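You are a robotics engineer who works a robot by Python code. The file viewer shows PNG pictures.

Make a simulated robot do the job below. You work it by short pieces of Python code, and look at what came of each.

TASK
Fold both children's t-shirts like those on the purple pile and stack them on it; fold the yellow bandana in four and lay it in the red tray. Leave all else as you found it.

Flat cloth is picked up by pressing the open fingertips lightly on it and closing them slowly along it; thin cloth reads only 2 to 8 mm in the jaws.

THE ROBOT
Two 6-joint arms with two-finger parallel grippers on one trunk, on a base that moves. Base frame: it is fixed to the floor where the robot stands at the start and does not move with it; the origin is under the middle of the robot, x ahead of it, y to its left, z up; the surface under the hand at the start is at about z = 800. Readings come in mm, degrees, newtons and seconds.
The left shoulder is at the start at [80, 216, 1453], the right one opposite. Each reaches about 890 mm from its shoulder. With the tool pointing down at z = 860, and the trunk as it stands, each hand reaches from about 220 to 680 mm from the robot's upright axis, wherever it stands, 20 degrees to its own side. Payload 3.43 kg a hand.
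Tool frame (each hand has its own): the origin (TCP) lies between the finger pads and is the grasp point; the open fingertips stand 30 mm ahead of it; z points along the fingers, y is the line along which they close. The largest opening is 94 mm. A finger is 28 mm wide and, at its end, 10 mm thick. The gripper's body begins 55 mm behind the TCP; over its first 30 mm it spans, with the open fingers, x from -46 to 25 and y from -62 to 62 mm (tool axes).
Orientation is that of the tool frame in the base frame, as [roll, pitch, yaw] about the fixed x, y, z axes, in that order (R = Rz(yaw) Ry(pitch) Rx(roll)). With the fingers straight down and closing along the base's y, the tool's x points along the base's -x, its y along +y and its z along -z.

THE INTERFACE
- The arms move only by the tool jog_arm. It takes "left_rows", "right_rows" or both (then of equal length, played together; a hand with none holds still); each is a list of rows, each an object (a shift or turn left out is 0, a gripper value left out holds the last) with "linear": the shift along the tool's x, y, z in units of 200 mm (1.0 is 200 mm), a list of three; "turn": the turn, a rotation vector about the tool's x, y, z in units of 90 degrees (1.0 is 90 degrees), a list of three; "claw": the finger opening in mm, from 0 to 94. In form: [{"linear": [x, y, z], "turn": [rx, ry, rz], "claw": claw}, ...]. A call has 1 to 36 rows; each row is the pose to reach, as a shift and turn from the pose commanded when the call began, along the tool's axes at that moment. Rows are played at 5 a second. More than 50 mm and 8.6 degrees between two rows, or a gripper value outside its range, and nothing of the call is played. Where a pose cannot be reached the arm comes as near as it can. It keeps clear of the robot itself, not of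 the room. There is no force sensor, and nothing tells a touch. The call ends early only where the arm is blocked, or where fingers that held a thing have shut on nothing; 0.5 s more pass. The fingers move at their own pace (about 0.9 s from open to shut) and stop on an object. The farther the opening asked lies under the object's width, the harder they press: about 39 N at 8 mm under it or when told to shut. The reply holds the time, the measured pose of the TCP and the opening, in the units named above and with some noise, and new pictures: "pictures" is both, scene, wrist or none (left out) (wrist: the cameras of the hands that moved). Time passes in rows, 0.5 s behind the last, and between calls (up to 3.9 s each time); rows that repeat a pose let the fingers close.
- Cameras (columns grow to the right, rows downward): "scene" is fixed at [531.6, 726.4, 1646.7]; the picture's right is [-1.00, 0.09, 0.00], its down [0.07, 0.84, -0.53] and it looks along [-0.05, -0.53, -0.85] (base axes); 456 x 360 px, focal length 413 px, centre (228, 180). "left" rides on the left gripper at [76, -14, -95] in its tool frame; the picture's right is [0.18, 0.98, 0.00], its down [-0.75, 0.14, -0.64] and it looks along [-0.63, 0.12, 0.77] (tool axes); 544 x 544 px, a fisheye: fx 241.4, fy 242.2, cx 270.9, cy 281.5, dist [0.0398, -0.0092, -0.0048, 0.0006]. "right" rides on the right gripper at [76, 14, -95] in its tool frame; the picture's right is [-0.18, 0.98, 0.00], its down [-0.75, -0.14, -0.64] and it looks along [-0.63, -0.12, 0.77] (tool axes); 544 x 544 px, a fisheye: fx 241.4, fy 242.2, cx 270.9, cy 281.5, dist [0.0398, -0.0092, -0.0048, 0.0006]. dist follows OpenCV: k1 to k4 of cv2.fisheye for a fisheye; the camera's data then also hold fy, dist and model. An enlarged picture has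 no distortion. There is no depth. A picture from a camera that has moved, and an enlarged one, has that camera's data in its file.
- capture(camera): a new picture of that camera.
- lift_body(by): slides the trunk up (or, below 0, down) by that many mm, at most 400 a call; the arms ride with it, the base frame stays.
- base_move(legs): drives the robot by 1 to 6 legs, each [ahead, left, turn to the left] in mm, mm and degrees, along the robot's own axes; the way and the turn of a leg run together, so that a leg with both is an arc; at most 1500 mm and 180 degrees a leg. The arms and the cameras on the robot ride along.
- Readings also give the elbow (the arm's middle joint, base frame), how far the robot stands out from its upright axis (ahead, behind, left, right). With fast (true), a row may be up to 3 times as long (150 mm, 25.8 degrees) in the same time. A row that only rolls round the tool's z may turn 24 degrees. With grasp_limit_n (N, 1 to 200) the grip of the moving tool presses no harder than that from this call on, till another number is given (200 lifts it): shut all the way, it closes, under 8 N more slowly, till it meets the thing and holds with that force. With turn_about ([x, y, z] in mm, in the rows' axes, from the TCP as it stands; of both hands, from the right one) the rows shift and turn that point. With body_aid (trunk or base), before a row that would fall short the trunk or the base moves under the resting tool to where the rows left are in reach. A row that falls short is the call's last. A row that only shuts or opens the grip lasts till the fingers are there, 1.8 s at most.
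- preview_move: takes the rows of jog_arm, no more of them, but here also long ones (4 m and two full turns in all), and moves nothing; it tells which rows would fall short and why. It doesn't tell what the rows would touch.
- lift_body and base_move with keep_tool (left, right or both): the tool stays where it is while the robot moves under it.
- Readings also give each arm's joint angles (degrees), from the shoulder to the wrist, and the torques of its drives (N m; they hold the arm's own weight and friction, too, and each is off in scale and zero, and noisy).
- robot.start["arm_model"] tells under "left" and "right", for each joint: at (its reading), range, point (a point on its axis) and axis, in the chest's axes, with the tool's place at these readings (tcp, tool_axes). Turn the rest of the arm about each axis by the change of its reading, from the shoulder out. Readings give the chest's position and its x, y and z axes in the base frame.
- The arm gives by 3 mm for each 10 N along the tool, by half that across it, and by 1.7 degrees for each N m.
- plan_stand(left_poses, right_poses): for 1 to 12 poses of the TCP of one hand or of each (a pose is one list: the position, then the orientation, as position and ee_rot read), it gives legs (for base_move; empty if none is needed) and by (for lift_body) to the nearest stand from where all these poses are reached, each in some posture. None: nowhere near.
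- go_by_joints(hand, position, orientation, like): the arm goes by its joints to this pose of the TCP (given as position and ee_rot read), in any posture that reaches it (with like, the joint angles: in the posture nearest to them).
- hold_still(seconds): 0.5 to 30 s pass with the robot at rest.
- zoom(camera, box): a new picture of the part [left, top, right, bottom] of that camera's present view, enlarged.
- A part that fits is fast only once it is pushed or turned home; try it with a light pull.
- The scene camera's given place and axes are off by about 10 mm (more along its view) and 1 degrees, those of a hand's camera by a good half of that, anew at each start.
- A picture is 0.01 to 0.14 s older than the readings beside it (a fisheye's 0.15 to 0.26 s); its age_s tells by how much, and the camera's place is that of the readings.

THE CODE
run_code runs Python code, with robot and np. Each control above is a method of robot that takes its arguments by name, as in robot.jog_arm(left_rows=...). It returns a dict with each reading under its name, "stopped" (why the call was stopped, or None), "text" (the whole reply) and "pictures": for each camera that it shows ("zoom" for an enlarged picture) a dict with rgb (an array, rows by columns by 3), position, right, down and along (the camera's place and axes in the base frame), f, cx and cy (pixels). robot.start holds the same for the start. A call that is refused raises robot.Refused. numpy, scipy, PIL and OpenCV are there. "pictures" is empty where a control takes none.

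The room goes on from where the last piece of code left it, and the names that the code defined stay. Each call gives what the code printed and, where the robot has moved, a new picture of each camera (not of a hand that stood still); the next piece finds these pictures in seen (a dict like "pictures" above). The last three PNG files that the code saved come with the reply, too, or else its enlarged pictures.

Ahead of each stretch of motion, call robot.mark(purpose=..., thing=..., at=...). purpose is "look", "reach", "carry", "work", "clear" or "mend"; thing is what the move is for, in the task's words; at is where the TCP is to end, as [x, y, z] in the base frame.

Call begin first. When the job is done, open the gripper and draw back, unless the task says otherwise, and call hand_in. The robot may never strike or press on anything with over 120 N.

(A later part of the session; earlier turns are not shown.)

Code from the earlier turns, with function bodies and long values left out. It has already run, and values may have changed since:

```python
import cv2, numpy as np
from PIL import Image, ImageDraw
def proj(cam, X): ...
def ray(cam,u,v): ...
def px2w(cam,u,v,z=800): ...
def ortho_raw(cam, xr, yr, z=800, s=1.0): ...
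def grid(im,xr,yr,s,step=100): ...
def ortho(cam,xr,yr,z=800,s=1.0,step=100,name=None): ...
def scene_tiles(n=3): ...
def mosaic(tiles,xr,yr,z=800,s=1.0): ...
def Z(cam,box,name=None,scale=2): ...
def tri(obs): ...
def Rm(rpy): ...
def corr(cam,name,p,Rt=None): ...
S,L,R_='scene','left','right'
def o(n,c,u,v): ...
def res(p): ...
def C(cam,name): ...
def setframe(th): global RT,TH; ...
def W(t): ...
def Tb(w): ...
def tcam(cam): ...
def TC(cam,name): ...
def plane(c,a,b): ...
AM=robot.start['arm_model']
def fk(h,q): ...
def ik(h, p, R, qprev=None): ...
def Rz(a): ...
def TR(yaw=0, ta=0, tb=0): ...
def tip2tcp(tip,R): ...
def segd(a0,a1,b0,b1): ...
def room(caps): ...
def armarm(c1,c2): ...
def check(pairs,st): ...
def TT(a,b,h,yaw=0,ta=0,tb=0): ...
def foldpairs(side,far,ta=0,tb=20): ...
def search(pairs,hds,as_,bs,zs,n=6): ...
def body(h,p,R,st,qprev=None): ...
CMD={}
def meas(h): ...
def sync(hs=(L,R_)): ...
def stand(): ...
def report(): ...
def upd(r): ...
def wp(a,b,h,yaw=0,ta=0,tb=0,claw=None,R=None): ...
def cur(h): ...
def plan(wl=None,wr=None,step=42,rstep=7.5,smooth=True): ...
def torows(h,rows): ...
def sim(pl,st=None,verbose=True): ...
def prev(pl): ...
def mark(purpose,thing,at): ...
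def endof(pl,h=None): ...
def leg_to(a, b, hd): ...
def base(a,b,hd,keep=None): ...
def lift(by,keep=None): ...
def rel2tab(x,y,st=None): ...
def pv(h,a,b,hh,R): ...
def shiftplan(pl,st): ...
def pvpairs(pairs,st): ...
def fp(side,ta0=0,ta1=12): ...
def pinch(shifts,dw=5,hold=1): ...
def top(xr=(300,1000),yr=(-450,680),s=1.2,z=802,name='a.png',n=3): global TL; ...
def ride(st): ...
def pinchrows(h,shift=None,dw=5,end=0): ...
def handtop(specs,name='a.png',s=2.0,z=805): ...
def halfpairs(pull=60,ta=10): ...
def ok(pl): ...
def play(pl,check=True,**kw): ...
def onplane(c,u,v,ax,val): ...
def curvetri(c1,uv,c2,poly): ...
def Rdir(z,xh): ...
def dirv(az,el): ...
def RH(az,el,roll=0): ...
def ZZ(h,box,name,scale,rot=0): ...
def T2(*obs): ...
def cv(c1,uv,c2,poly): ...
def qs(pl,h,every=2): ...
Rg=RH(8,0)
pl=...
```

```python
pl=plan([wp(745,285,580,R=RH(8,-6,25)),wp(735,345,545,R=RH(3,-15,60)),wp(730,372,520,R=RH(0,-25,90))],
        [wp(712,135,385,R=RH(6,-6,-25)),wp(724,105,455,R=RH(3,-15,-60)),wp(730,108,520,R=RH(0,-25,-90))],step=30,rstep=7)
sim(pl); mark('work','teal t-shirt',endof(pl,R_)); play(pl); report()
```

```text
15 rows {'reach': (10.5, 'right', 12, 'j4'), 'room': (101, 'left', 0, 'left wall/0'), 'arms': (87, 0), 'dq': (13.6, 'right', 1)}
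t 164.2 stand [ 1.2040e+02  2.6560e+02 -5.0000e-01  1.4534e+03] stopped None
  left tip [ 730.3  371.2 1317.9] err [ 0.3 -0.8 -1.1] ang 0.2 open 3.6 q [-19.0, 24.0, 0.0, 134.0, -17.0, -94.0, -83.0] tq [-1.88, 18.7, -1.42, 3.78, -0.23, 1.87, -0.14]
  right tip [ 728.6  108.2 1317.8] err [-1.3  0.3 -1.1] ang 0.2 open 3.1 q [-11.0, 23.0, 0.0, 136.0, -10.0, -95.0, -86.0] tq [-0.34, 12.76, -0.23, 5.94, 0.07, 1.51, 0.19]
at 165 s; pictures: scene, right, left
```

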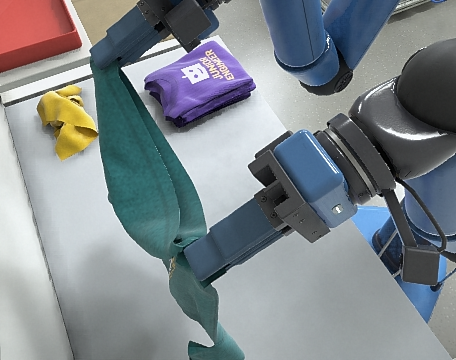

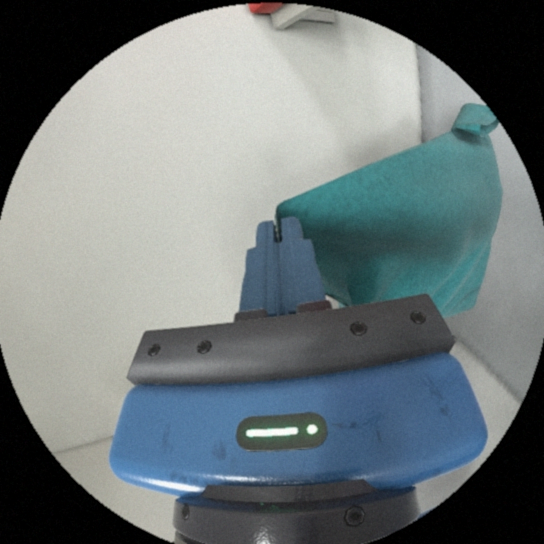

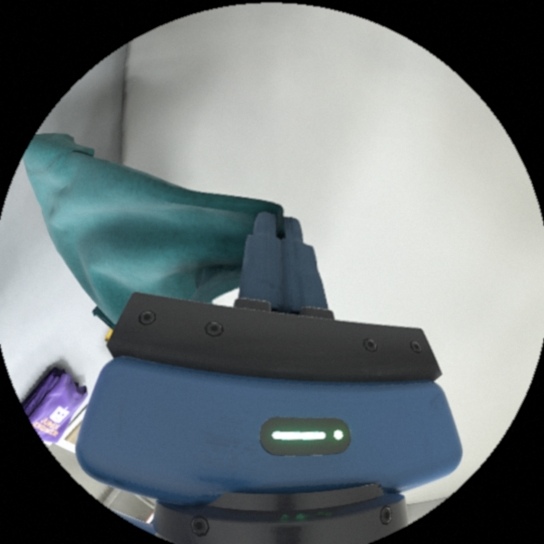

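```python
pl=plan([wp(700,392,505,R=RH(0,-18,90))],[wp(700,88,505,R=RH(0,-18,-90))],step=20)
sim(pl); mark('work','teal t-shirt',endof(pl,R_)); play(pl); report()
s_=ZZ(S,[60,20,300,360],'a.png',2.4)
```

```text
3 rows {'reach': (4.4, 'right', 2, 'j4'), 'room': (101, 'left', 0, 'left wall/0'), 'arms': (187, 0), 'dq': (4.3, 'right', 2)}
t 167.7 stand [ 1.2100e+02  2.6570e+02 -5.0000e-01  1.4534e+03] stopped None
  left tip [ 700.9  391.1 1302.7] err [ 1.  -0.9 -1.2] ang 0.2 open 3.6 q [-18.0, 13.0, 0.0, 141.0, -17.0, -83.0, -82.0] tq [-2.08, 15.66, -0.75, 3.69, -0.18, 1.77, -0.17]
  right tip [ 699.7   88.1 1302.8] err [-0.3 -0.1 -1.2] ang 0.4 open 3.1 q [-8.0, 12.0, 0.0, 143.0, -7.0, -82.0, -87.0] tq [-0.78, 10.92, -0.01, 6.74, 0.04, 1.29, 0.12]
at 169 s; pictures: scene, right, left, a.png
```

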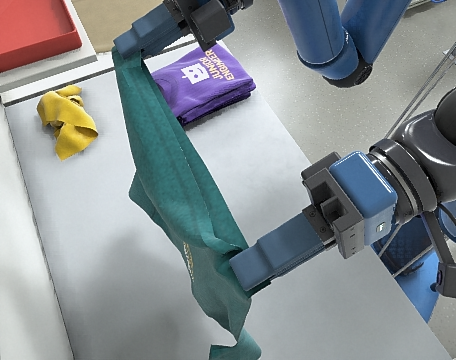

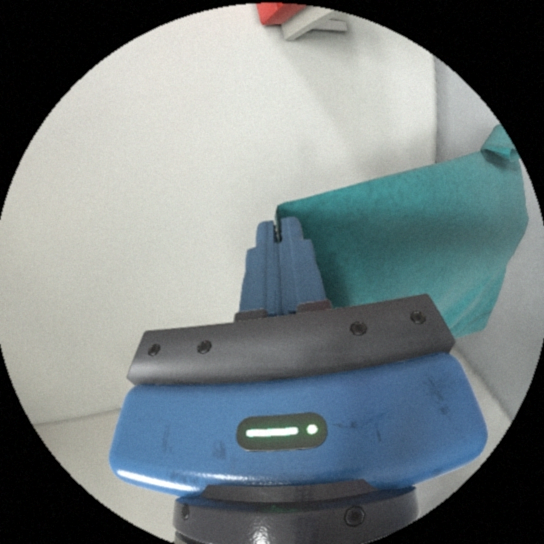

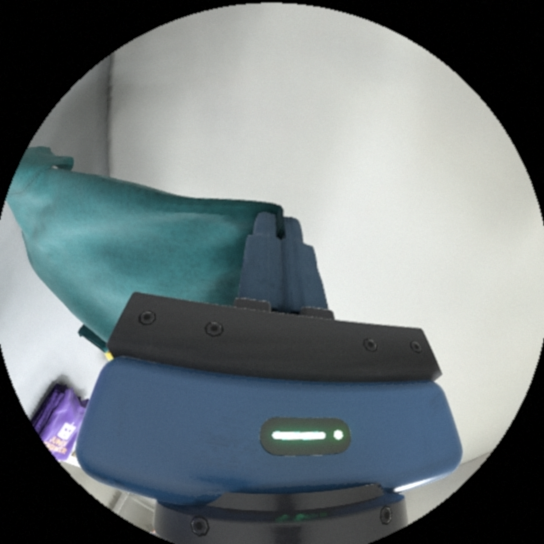

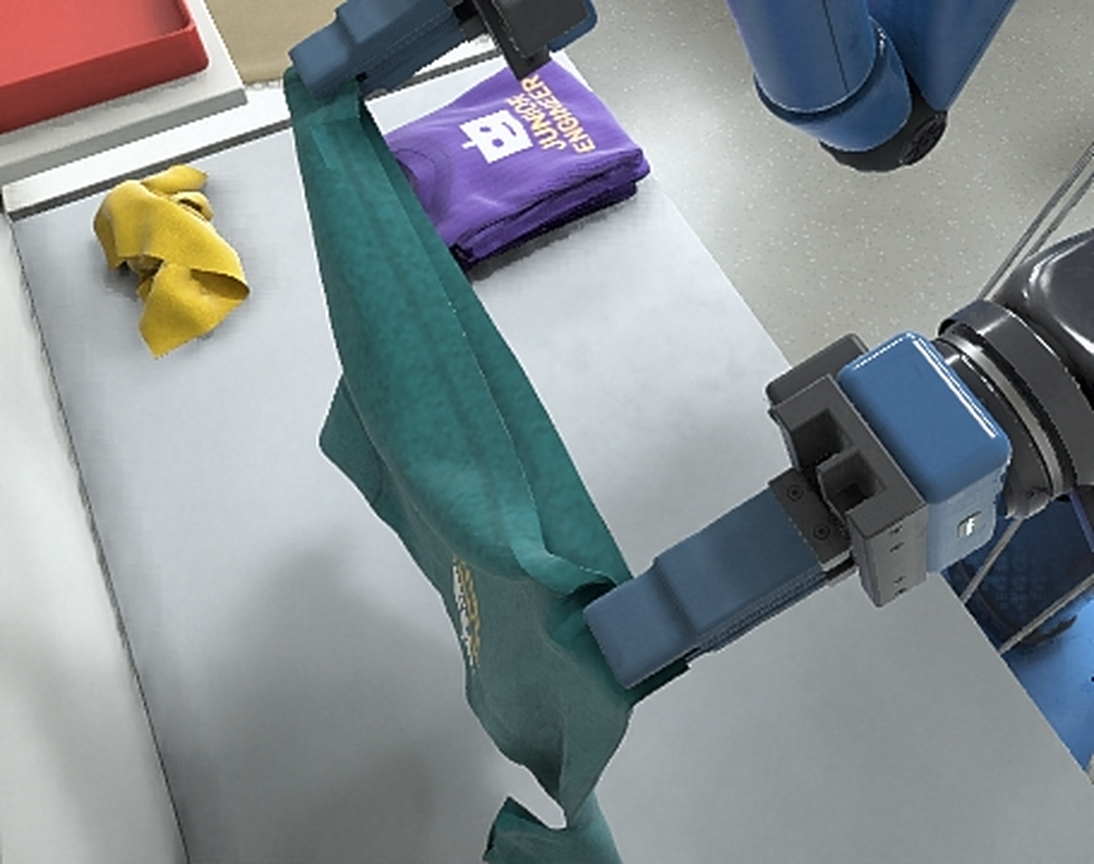

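```python
mark('carry','teal t-shirt',[470,240,1310])
r=base(-100,250,0); report()
```

```text
t 172.6 stand [-1.0410e+02  2.4870e+02  3.0000e-01  1.4534e+03] stopped None
  left tip [ 474.5  381.7 1304.8] err [0. 0. 0.] ang 0.0 open 3.6 q [-18.0, 12.0, 0.0, 141.0, -17.0, -83.0, -82.0] tq [-1.76, 14.91, -0.78, 3.92, -0.16, 1.82, -0.16]
  right tip [ 477.    78.6 1304.7] err [0. 0. 0.] ang 0.0 open 3.1 q [-8.0, 12.0, 0.0, 143.0, -7.0, -82.0, -87.0] tq [-0.78, 10.45, -0.18, 6.54, 0.07, 1.45, 0.08]
at 173 s; pictures: scene, right, left
```

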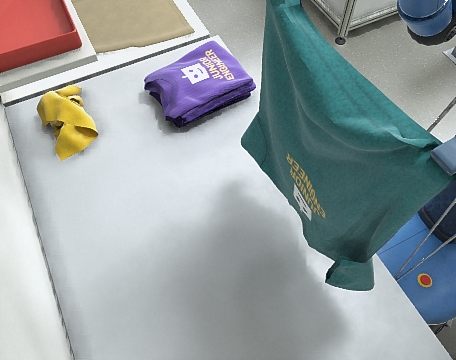

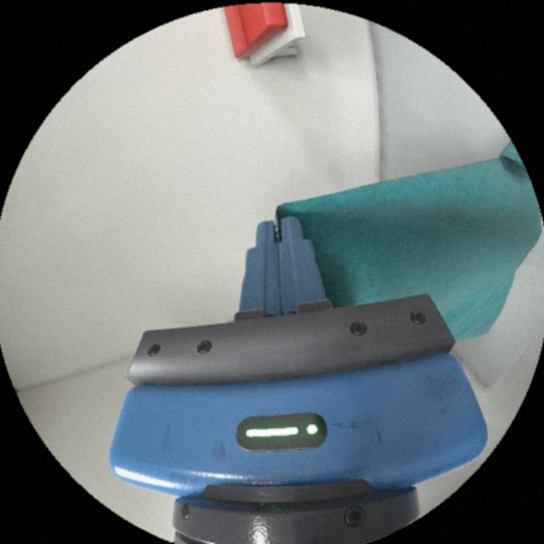

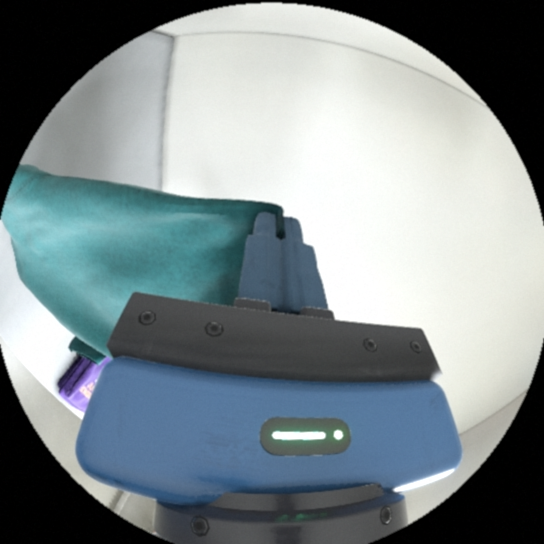

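```python
s_=ZZ(S,[225,60,456,300],'a.png',2.6); s_2=ZZ(S,[300,225,395,300],'b.png',2)
def face(c,a,yr,zr,s=1.5,name='c.png'):
    ys=np.arange(yr[0],yr[1],1/s); zs=np.arange(zr[1],zr[0],-1/s); Y,Zz=np.meshgrid(ys,zs)
    uv=proj(c,np.stack([np.full_like(Y,a),Y,Zz],-1)).astype(np.float32)
    im=Image.fromarray(cv2.remap(np.ascontiguousarray(c['rgb']),uv[...,0],uv[...,1],cv2.INTER_CUBIC)); d=ImageDraw.Draw(im,'RGBA')
    for y in range(-100,700,50): d.line([((y-yr[0])*s,0),((y-yr[0])*s,im.height)],fill=(255,0,0,70)); d.text(((y-yr[0])*s+2,2),str(y),fill='red')
    for z in range(700,1500,50): d.line([(0,(zr[1]-z)*s),(im.width,(zr[1]-z)*s)],fill=(255,0,0,70)); d.text((2,(zr[1]-z)*s-11),str(z),fill='red')
    im.save(name)
face(s_,478,(-80,560),(760,1350))
```

```text
at 180 s; pictures: a.png, b.png, c.png
```

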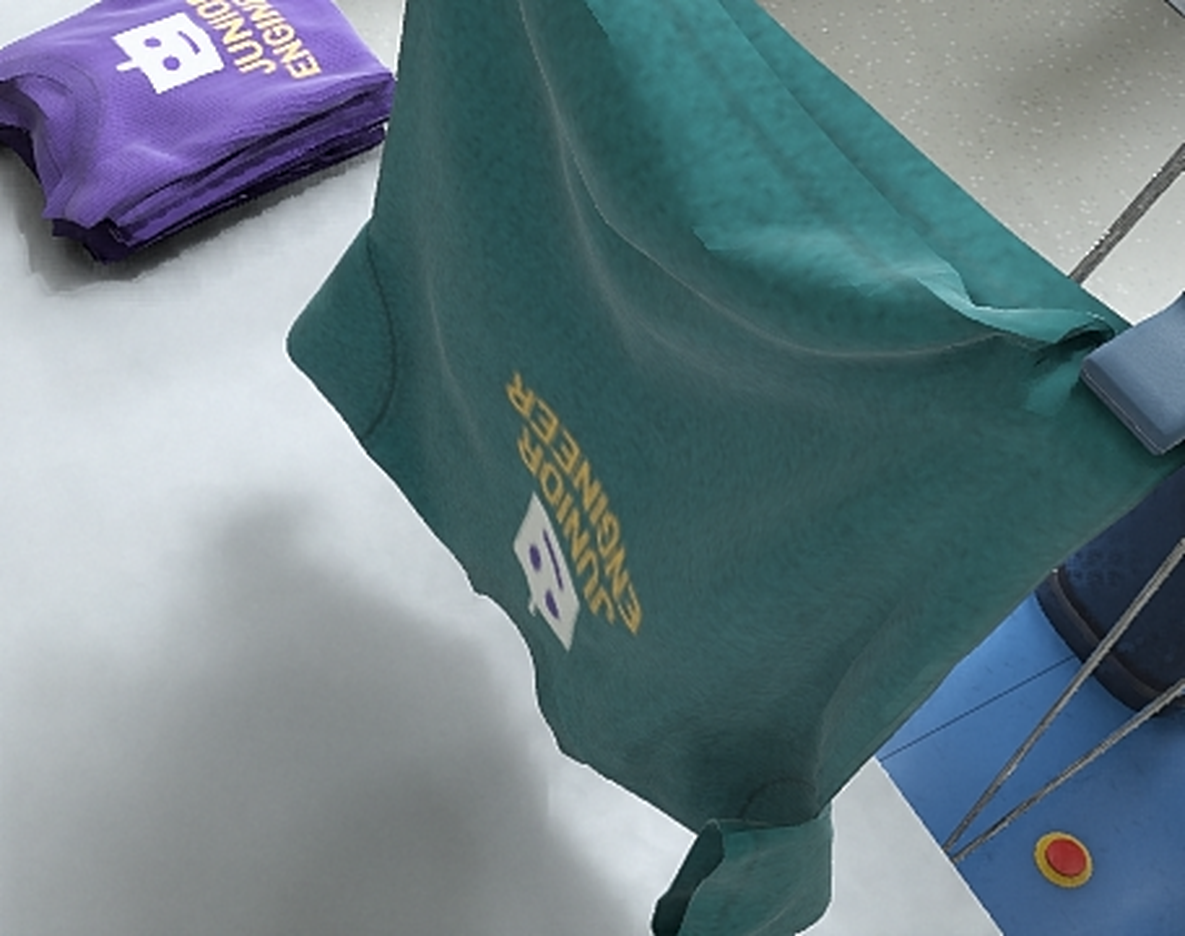

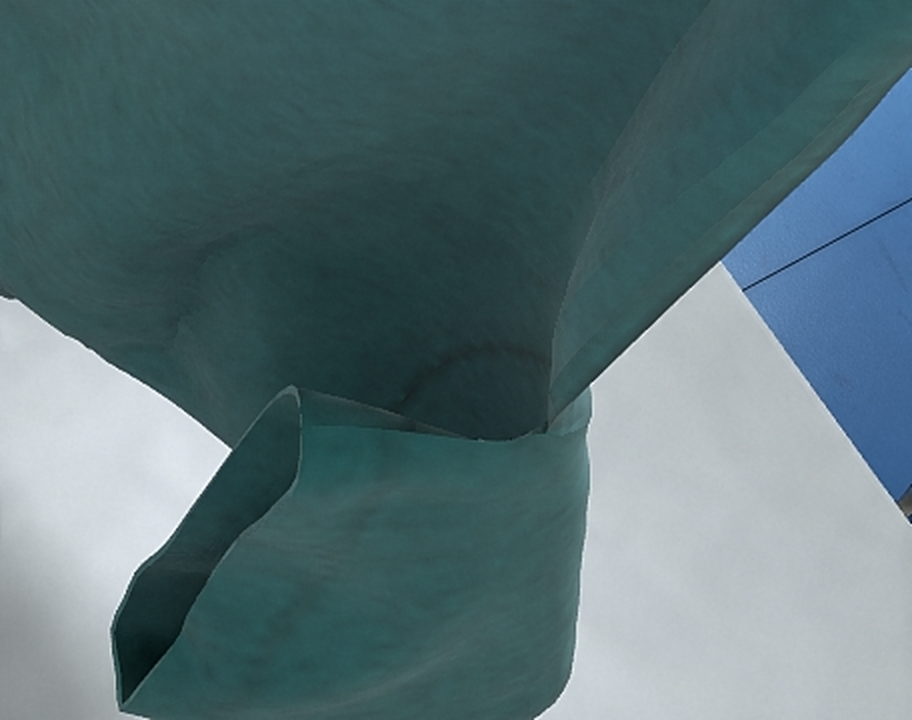

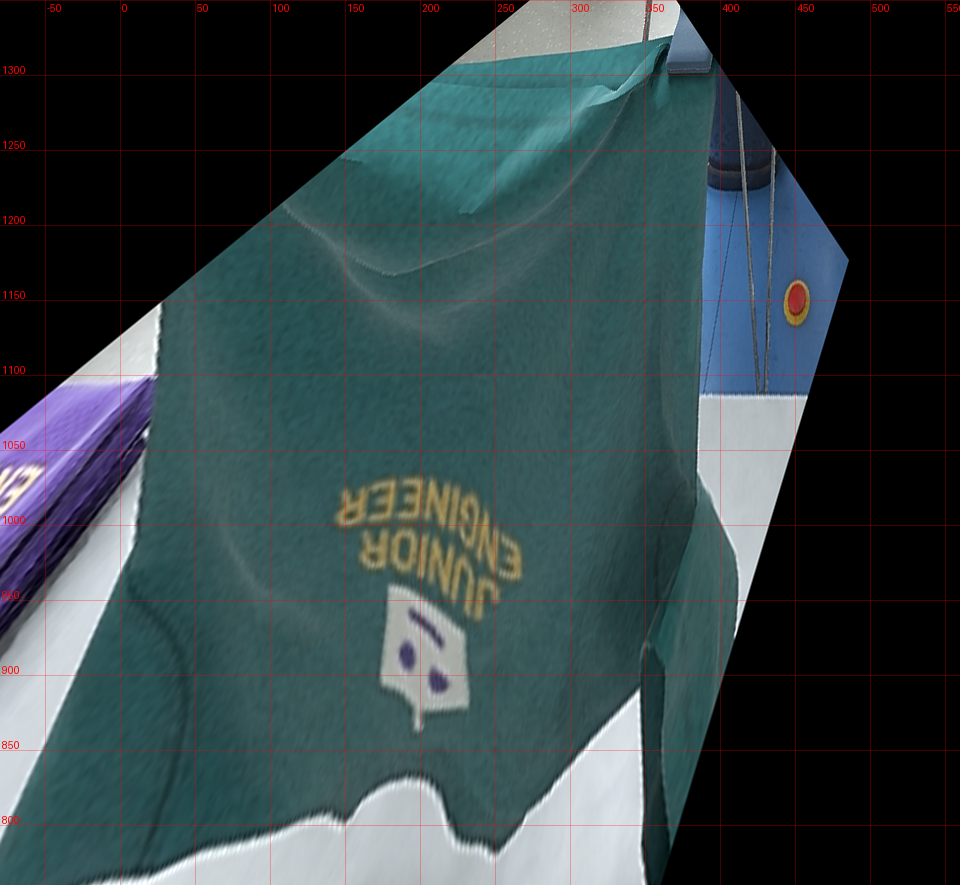

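```python
def fpB(side,c,far=R_,ah=752,asl=445):
    s=side
    near=[TT(asl,c-s*222,0),TT(asl,c-s*96,90,0,8),TT(asl,c+s*4,15)]
    fr=[TT(ah,c-s*145,0),TT(ah,c-s*96,32,0,5),TT(ah,c-s*66,12,0,5)]
    return list(zip(near,fr)) if far==R_ else list(zip(fr,near))
AM[L]['range'][0]=[-56,107]; AM[R_]['range'][0]=[-56,107]
for c in(230,):
  for side in(1,-1):
    print('c',c,'side',side); search(fpB(side,c),range(10,71,10),(90,130),range(-220,261,30),(1350,1380),4)
```

```text
c 230 side 1
((np.float64(5.8), 91, 'shelf/2', 64), (130, -190, 50, 1380))
((np.float64(5.1), 91, 'shelf/2', 72), (130, -220, 50, 1350))
((np.float64(4.7), 97, 'table/3', 48), (130, -130, 40, 1380))
((np.float64(4.7), 97, 'table/3', 56), (130, -190, 50, 1350))
c 230 side -1
((np.float64(4.5), 97, 'table/3', 60), (130, 20, 50, 1350))
((np.float64(3.3), 97, 'table/3', 61), (130, -10, 60, 1350))
((np.float64(3.3), 97, 'table/3', 61), (130, -10, 60, 1380))
((np.float64(2.9), 97, 'table/3', 18), (90, 110, 40, 1350))
at 180 s; pictures: none, as the robot has not moved
```

```python
mark('carry','teal t-shirt',[320,300,1310])
r=base(-258,300,0); report()
c0=(cur(L)[0][1]+cur(R_)[0][1])/2; hw=153
def hem2(pts,hw=153):
    return [wp(a,c+hw,h,R=RH(0,el,90)) for a,c,h,el in pts],[wp(a,c-hw,h,R=RH(0,el,-90)) for a,c,h,el in pts]
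pl=plan(*hem2([(316,312,465,-19),(320,322,425,-21),(360,322,372,-24),(400,320,335,-27)]),step=20)
sim(pl); mark('carry','teal t-shirt',endof(pl,R_)); play(pl); report()
```

```text
t 183.5 stand [-1.3400e+02  2.5930e+02  3.0000e-01  1.4534e+03] stopped stopped in leg 1: the robot was blocked (the scanner: something stands in the base's way); the commanded pose is now the measured one
  left tip [ 444.4  392.3 1303.3] err [0. 0. 0.] ang 0.0 open 3.6 q [-18.0, 12.0, 0.0, 141.0, -17.0, -83.0, -82.0] tq [-1.65, 15.18, -1.23, 4.12, -0.2, 1.83, -0.18]
  right tip [ 446.9   89.2 1303.1] err [0. 0. 0.] ang 0.0 open 3.1 q [-8.0, 12.0, 0.0, 143.0, -7.0, -82.0, -87.0] tq [-0.08, 10.62, 0.14, 6.81, 0.08, 1.47, 0.2]
18 rows {'reach': (-14.9, 'left', 6, 'j4'), 'room': (70, 'left', 10, 'left wall/5'), 'arms': (214, 0), 'dq': (4.6, 'left', 1)}
left hand would fall short: row 2, 3, 4, 5, 6, 7, 8, 9, 10, 11, 12, 13, 14, 15 (row 2: joint 3 at its end (1 is at the shoulder); short by 26.0 mm and 0.0 degrees; another posture of the arm reaches the last pose; with body_aid the robot looks for a place from which the rows are in reach)
right hand would fall short: row 1, 2, 3, 4, 5, 6, 7, 8, 9, 10, 11, 12, 13 (row 1: joint 3 at its end (1 is at the shoulder); short by 4.0 mm and 0.0 degrees; another posture of the arm reaches the last pose; with body_aid the robot looks for a place from which the rows are in reach)
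Traceback (most recent call last):
  File "code84", line 8, in <module>
    sim(pl); mark('carry','teal t-shirt',endof(pl,R_)); play(pl); report()
                                                        ~~~~^^^^
  File "code42", line 12, in play
    if check and not ok(part): raise Exception('preview fails')
                               ^^^^^^^^^^^^^^^^^^^^^^^^^^^^^^^^
Exception: preview fails
at 185 s; pictures: scene, right, left
```

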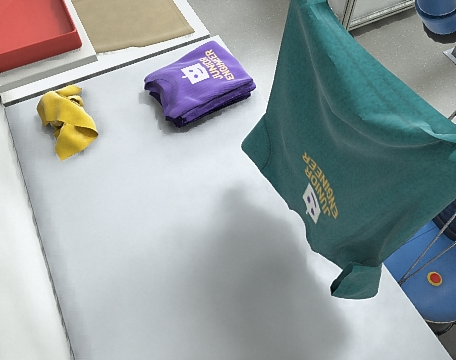

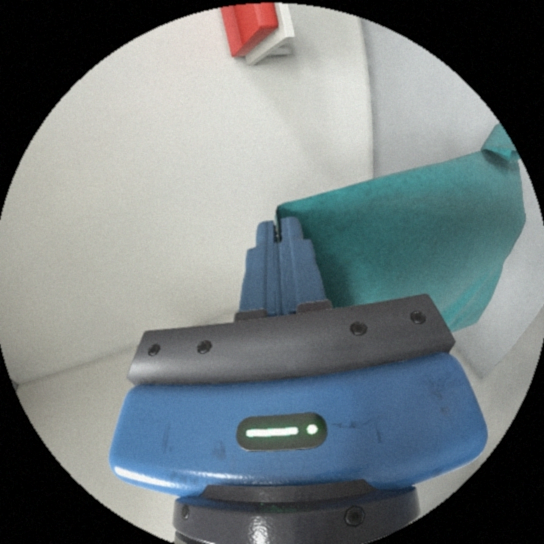

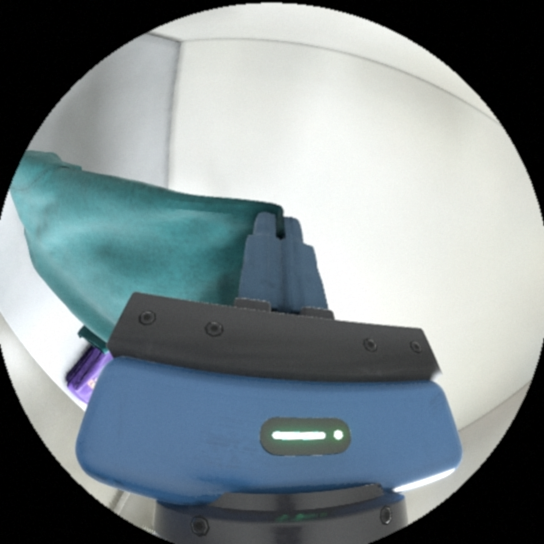

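```python
pts=[(420,262,500,-9),(335,310,462,0),(318,322,440,0),(322,322,415,-1),(360,322,372,-8),(400,320,335,-14)]
st=list(stand()); st[3]+=50
sv=dict(CMD)
for h in CMD: CMD[h]=(CMD[h][0]+[0,0,50],CMD[h][1])
pl=plan(*hem2(pts),step=[30,30,15,12,20,20]); w=sim(pl,st); sp=shiftplan(pl,st); CMD.update(sv); good=ok(sp)
if good:
    mark('carry','teal t-shirt',endof(pl,R_)); lift(50)
    pl=plan(*hem2(pts),step=[30,30,15,12,20,20]); play(pl); report()
```

```text
19 rows {'reach': (3.0, 'left', 5, 'j4'), 'room': (70, 'left', 9, 'left wall/5'), 'arms': (215, 0), 'dq': (12.8, 'right', 5)}
t 193.0 stand [-1.3400e+02  2.5930e+02  3.0000e-01  1.5035e+03] stopped None
  left tip [ 400.4  473.4 1134.5] err [0.4 0.5 0.3] ang 0.4 open 3.6 q [-1.0, -20.0, 0.0, 124.0, -0.0, -27.0, -90.0] tq [-1.52, 4.43, -0.95, 6.56, 0.01, 1.8, -0.14]
  right tip [ 400.2  167.3 1134.6] err [0.1 0.4 0.4] ang 0.3 open 3.1 q [-28.0, -15.0, 0.0, 120.0, -46.0, -40.0, -44.0] tq [-0.89, 4.64, -0.41, 10.6, -0.23, 0.86, 0.09]
at 193 s; pictures: scene, right, left
```

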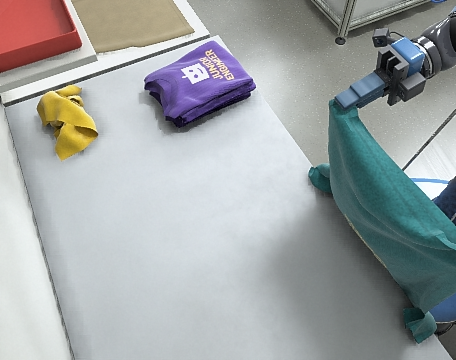

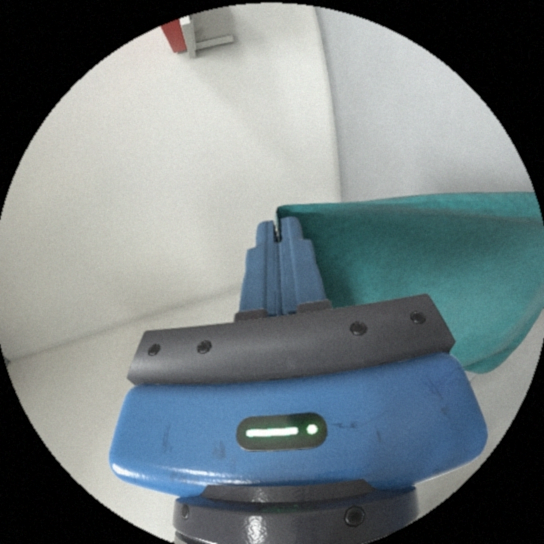

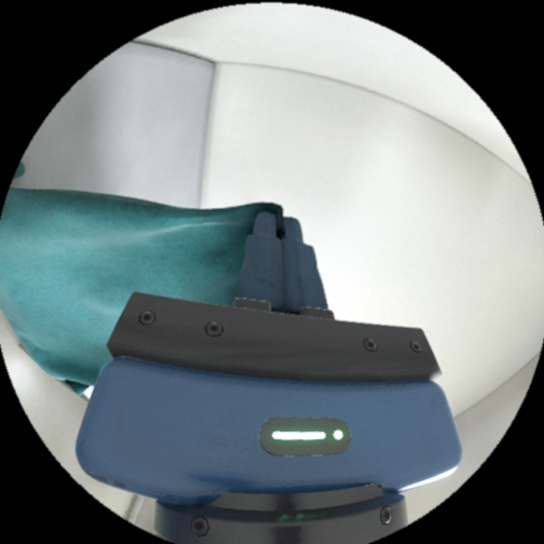

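```python
s_=ZZ(S,[285,140,365,215],'a.png',2); s_2=ZZ(S,[376,285,456,355],'b.png',2); top((250,600),(-50,600),2,815,'c.png')
```

```text
at 194 s; pictures: a.png, b.png, c.png
```

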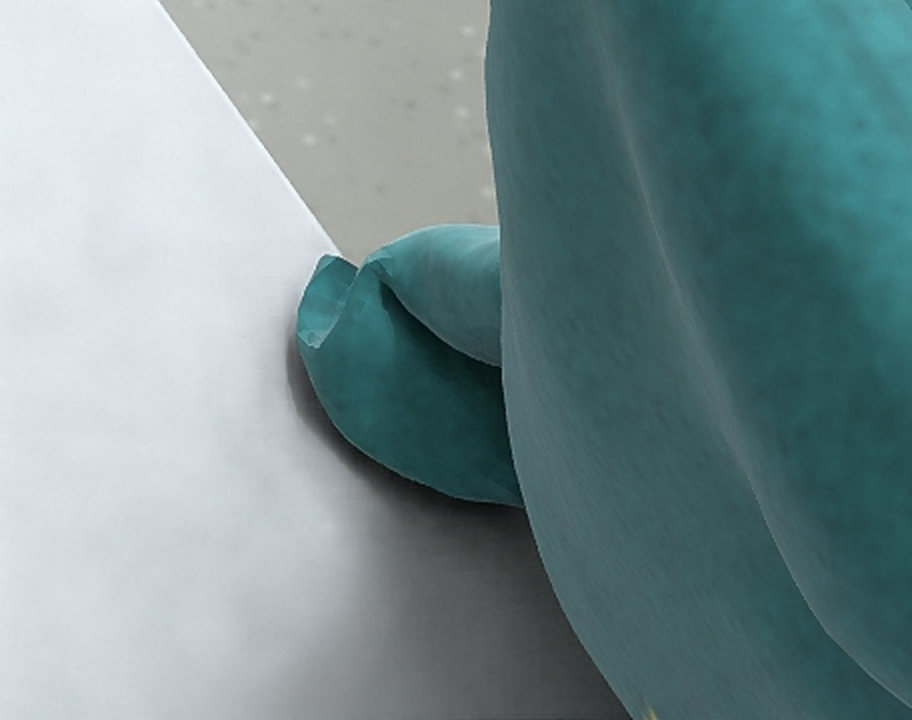

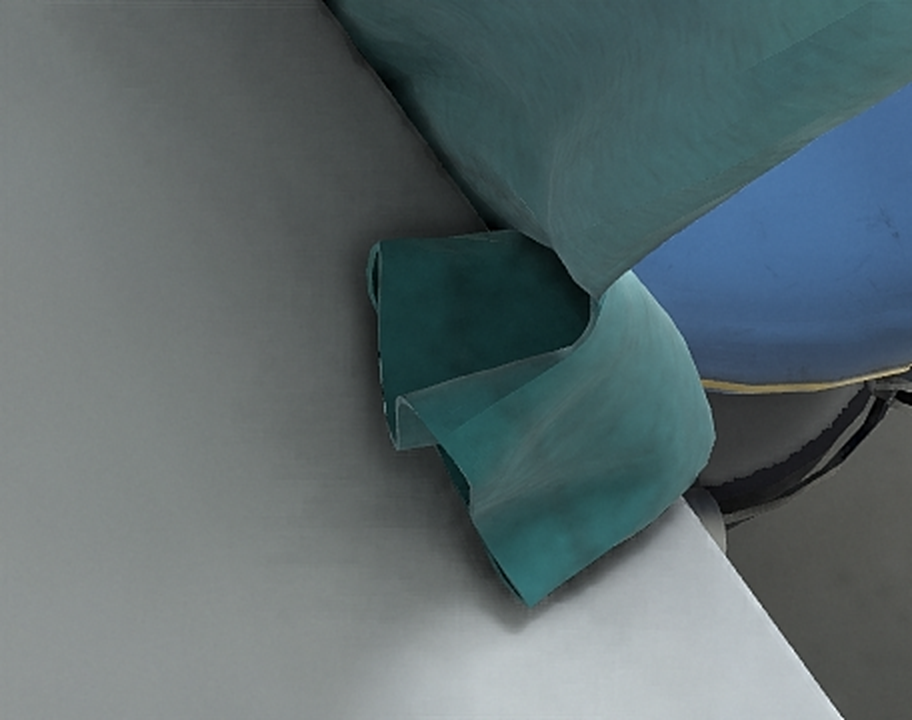

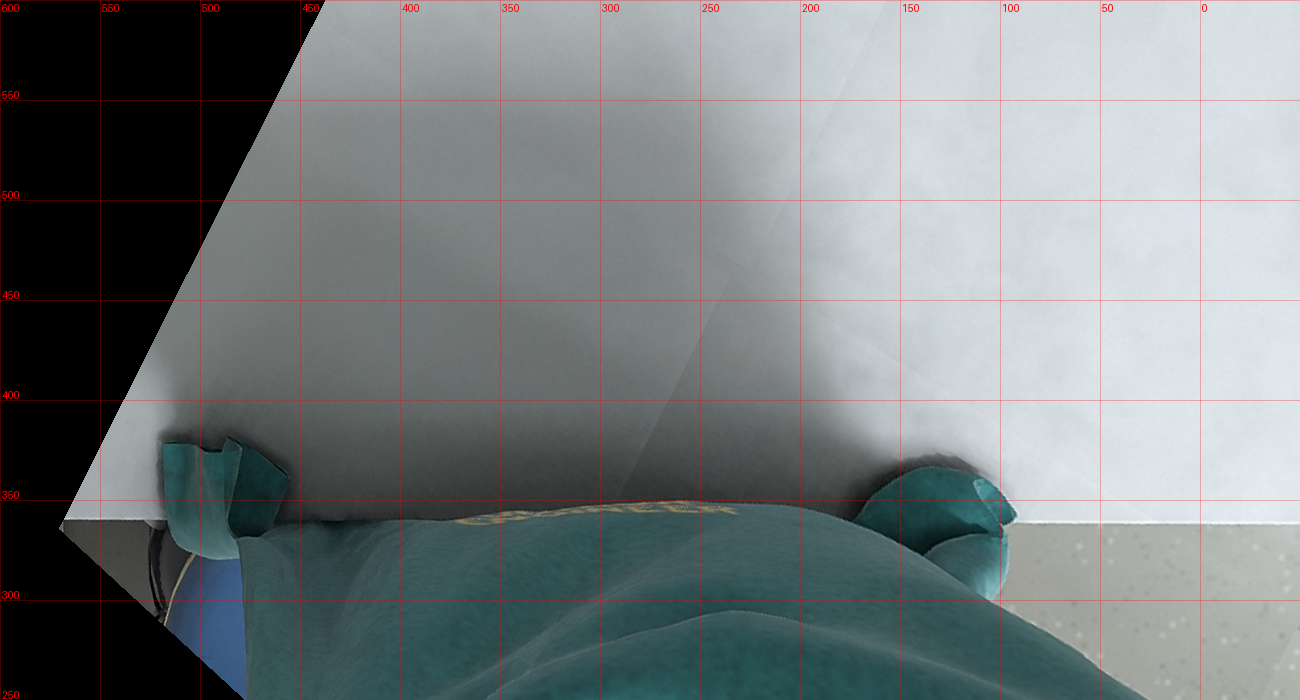

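```python
pl=plan(*hem2([(450,295,312,-20),(530,270,270,-28)]),step=18)
sim(pl); mark('carry','teal t-shirt',endof(pl,R_)); play(pl); report()
s_=ZZ(S,[265,140,365,215],'a.png',2); s_2=ZZ(S,[356,270,456,360],'b.png',2); top((250,600),(-50,600),2,815,'c.png')
```

```text
10 rows {'reach': (24.6, 'left', 0, 'j4'), 'room': (79, 'left', 0, 'left wall/5'), 'arms': (216, 9), 'dq': (4.6, 'right', 1)}
t 196.6 stand [-1.3380e+02  2.5940e+02  3.0000e-01  1.5035e+03] stopped None
  left tip [ 530.2  423.6 1069.3] err [0.2 0.5 0.3] ang 0.1 open 3.6 q [-8.0, 4.0, 0.0, 99.0, -11.0, -42.0, -78.0] tq [-1.83, 14.96, -0.8, 6.16, -0.11, 1.7, -0.14]
  right tip [ 530.7  117.2 1069.3] err [0.8 0.2 0.3] ang 0.2 open 3.1 q [-11.0, 4.0, 0.0, 98.0, -14.0, -42.0, -74.0] tq [-0.85, 11.16, -0.06, 10.73, -0.07, 1.11, 0.19]
at 197 s; pictures: scene, right, left, a.png, b.png, c.png
```

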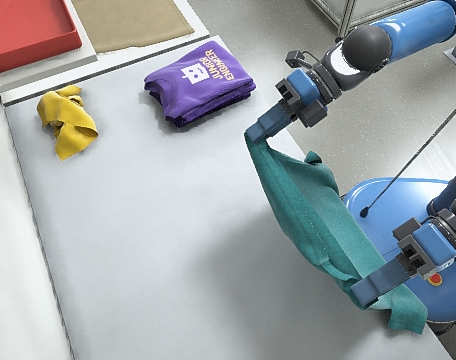

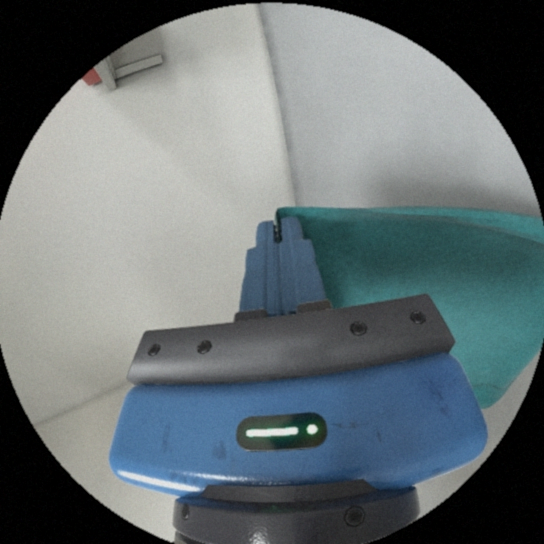

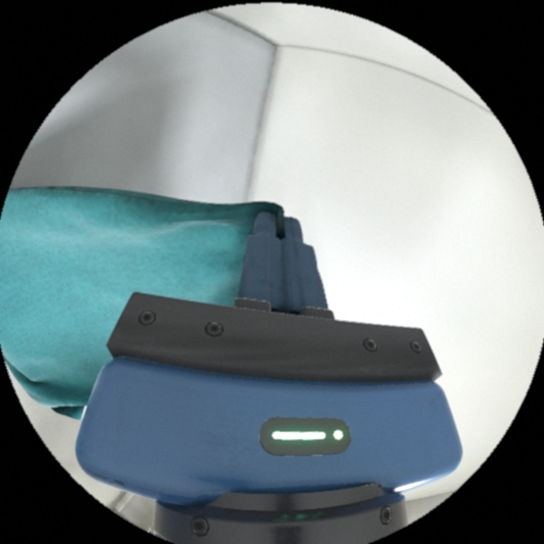

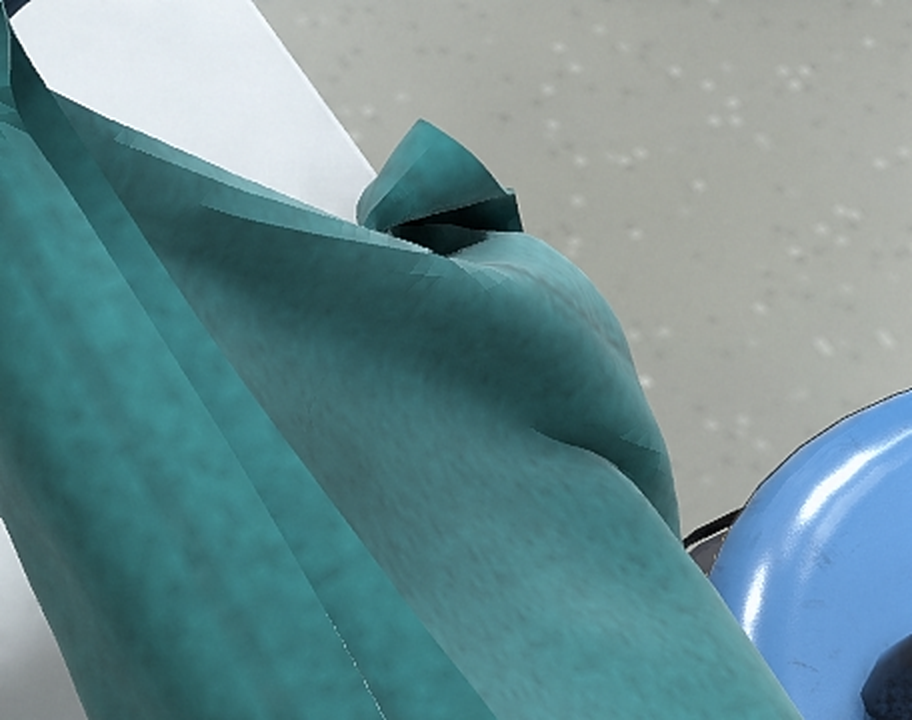

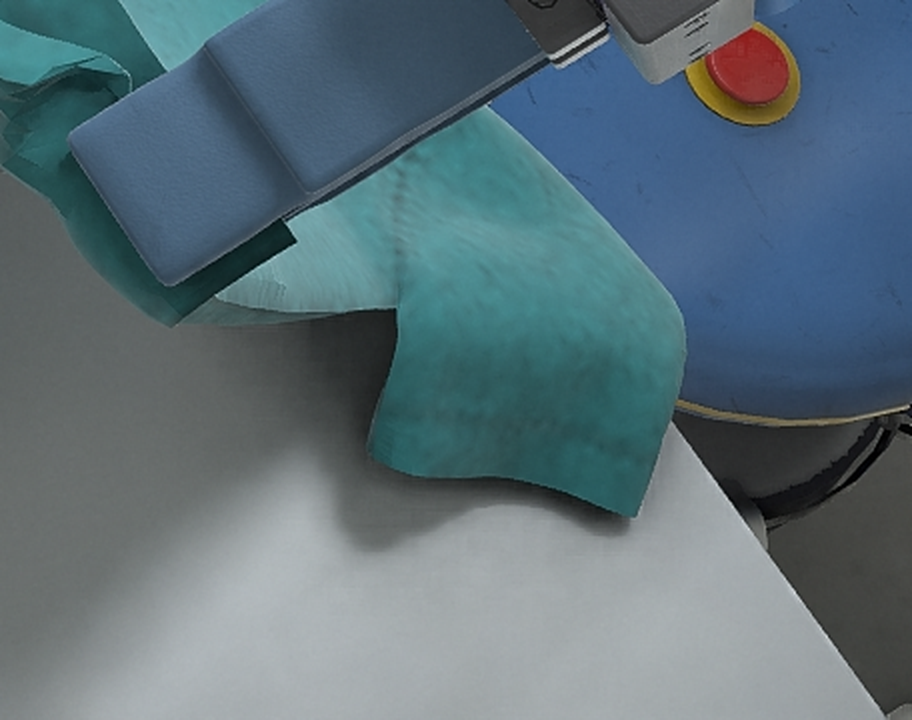

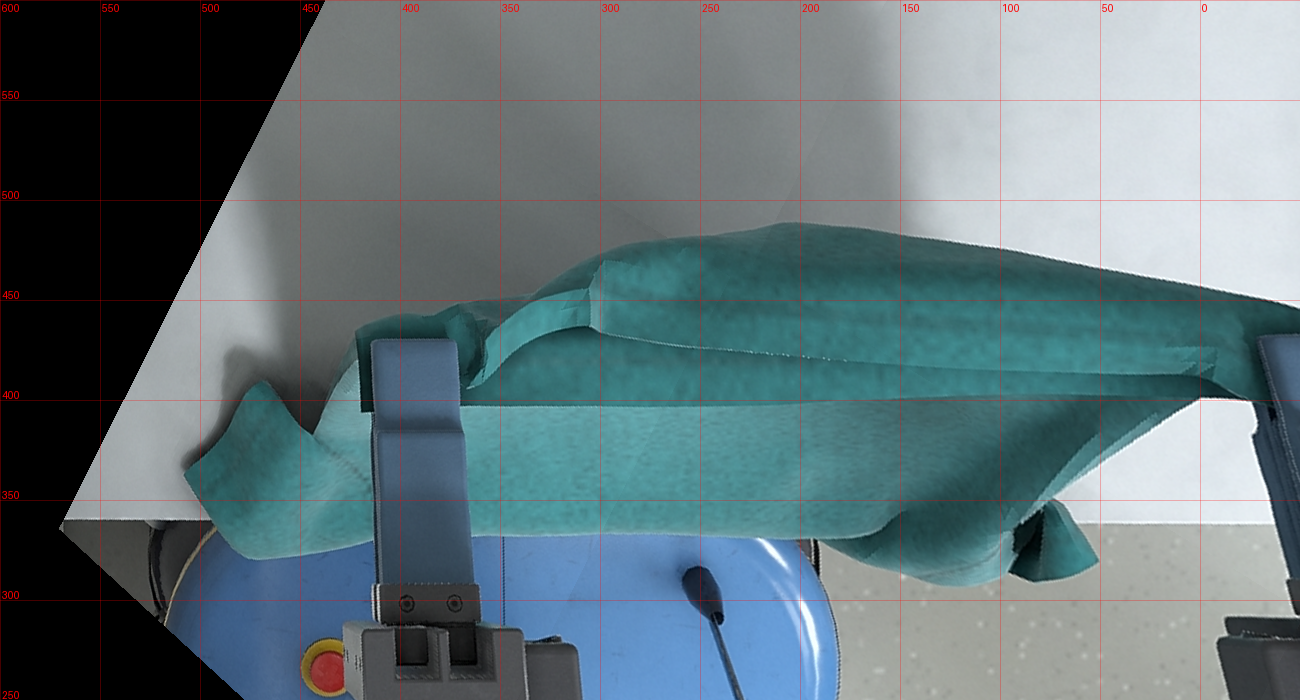

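```python
pl=plan(*hem2([(555,282,210,-38),(560,290,150,-48)]),step=25)
sim(pl); mark('carry','teal t-shirt',endof(pl,R_)); play(pl)
mark('carry','teal t-shirt',[670,315,970]); r=base(-24,286,0); report()
s_=ZZ(S,[225,140,345,235],'a.png',2); top((250,800),(-50,600),1.8,808,'c.png')
```

```text
6 rows {'reach': (44.8, 'right', 5, 'j1'), 'room': (102, 'left', 5, 'left wall/5'), 'arms': (216, 0), 'dq': (5.1, 'right', 5)}
t 201.3 stand [ -27.4  285.4    0.  1503.5] stopped None
  left tip [669.  466.8 951.6] err [0. 0. 0.] ang 0.0 open 3.6 q [-4.0, 17.0, 0.0, 72.0, -3.0, -47.0, -85.0] tq [-1.57, 20.11, -1.1, 6.23, -0.16, 1.34, -0.12]
  right tip [667.5 160.7 950.8] err [0. 0. 0.] ang 0.0 open 3.1 q [-11.0, 18.0, 0.0, 70.0, -11.0, -47.0, -74.0] tq [-0.7, 14.86, 0.23, 10.0, 0.08, 1.02, 0.14]
at 202 s; pictures: scene, right, left, a.png, c.png
```

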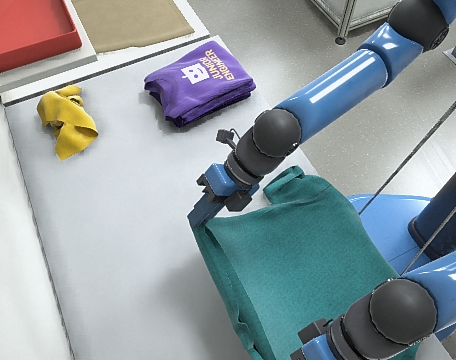

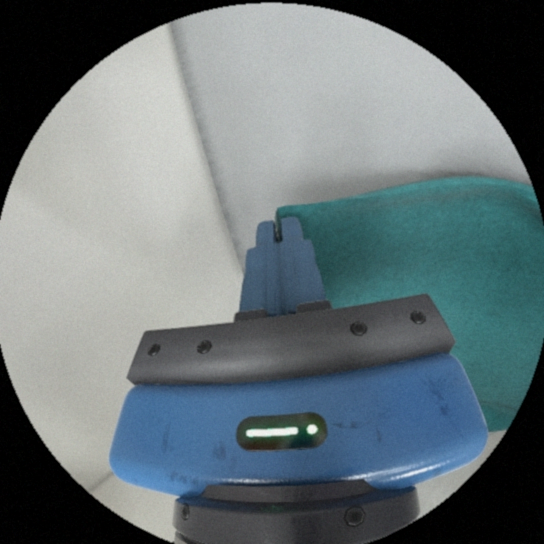

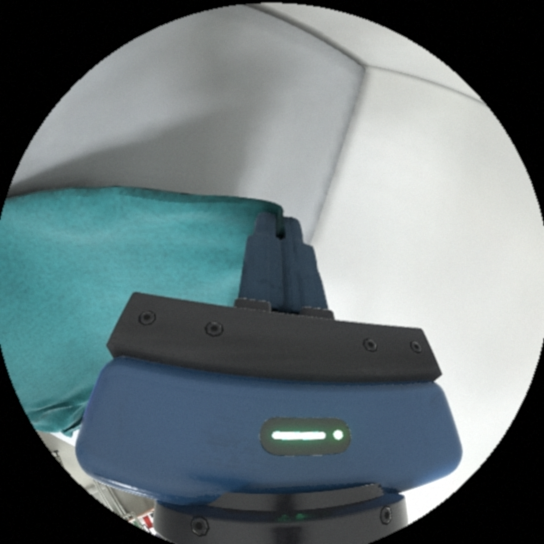

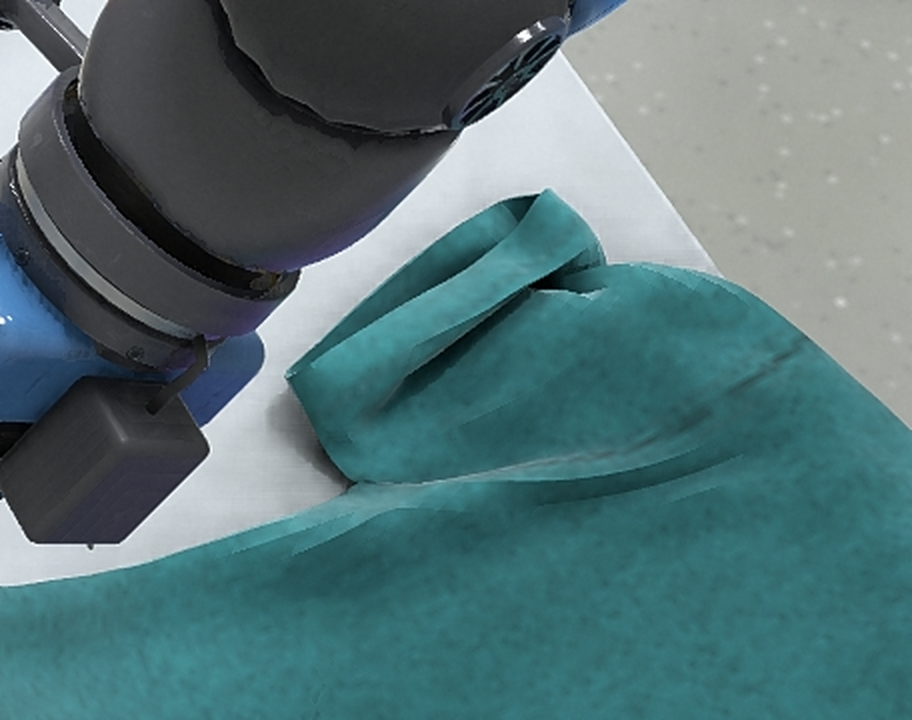

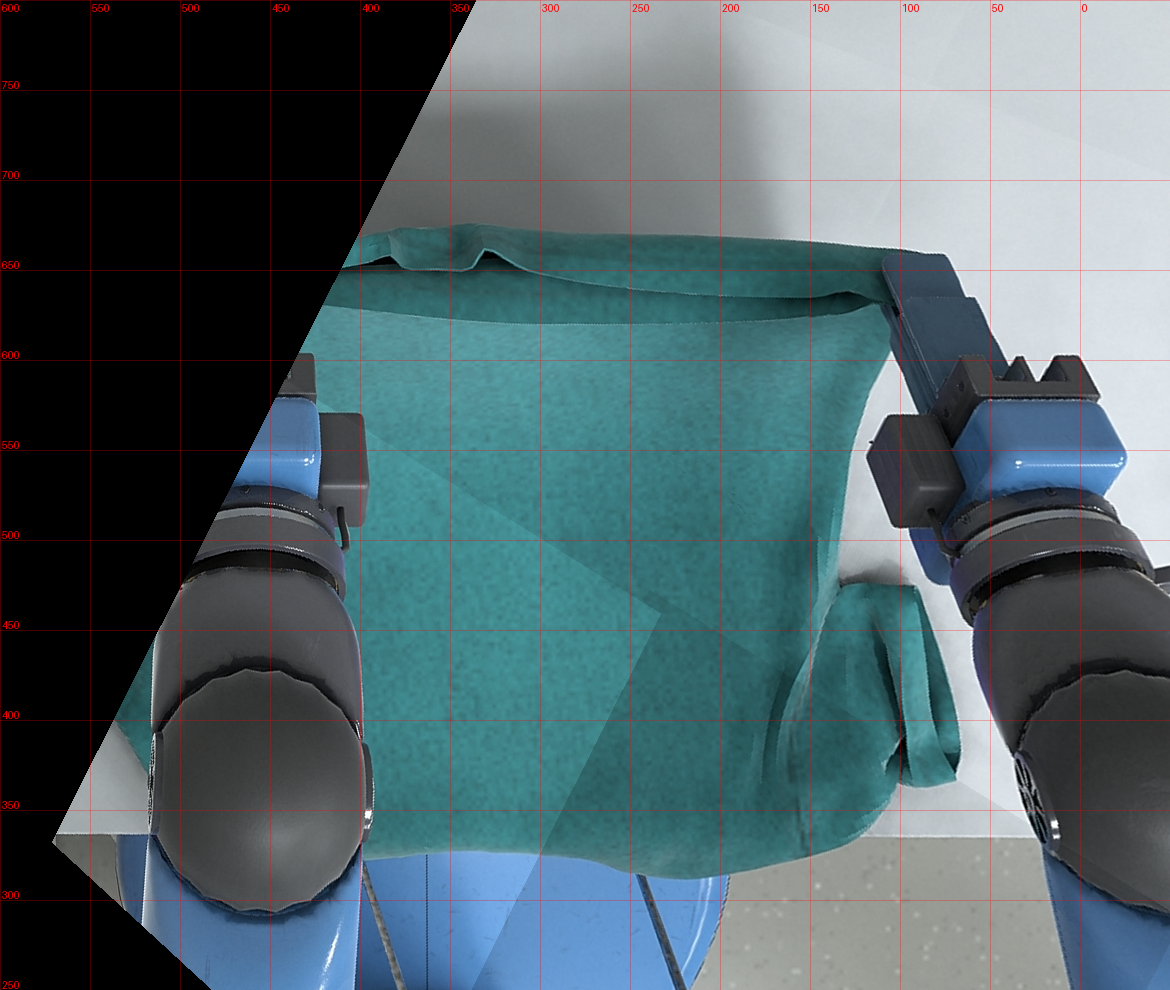

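```python
mark('carry','teal t-shirt',[668,314,975]); r=base(122,285,0,'both'); print(r['text'][-30:]); r=lift(-122,'both'); report()
pl=plan(*hem2([(715,308,90,-60),(752,304,35,-74),(766,302,14,-81)]),step=18)
sim(pl); mark('carry','teal t-shirt',endof(pl,R_)); play(pl); report()
top((250,850),(-50,600),1.8,808,'c.png')
```

```text
.0001], [0.0003, 0.0002, 1.0]]
t 208.6 stand [ 131.9  285.9    0.  1383.1] stopped None
  left tip [677.4 467.4 950.8] err [0. 0. 0.] ang 0.0 open 3.6 q [-6.0, -4.0, 0.0, 121.0, -4.0, -74.0, -84.0] tq [-1.43, 10.53, -1.51, 5.54, -0.14, 1.37, -0.15]
  right tip [676.1 161.9 950.4] err [0. 0. 0.] ang 0.0 open 3.1 q [-17.0, -3.0, 0.0, 119.0, -12.0, -75.0, -74.0] tq [-0.24, 8.06, 0.05, 9.07, -0.06, 1.01, 0.19]
11 rows {'reach': (29.5, 'left', 0, 'j4'), 'room': (78, 'left', 0, 'left wall/5'), 'arms': (216, 3), 'dq': (7.9, 'right', 10)}
t 212.0 stand [ 132.4  286.     0.  1383.1] stopped None
  left tip [767.  455.  811.9] err [ 1.  -0.1 -1.1] ang 0.2 open 3.4 q [-5.0, 28.0, 0.0, 62.0, -1.0, -81.0, -84.0] tq [-1.84, 24.19, -1.03, 5.51, -0.01, 0.41, -0.11]
  right tip [766.2 148.6 812. ] err [ 0.2 -0.3 -1. ] ang 0.4 open 3.1 q [-9.0, 29.0, 0.0, 61.0, -2.0, -81.0, -82.0] tq [-0.51, 17.05, 0.08, 9.16, 0.12, 0.18, 0.14]
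at 212 s; pictures: scene, right, left, c.png
```

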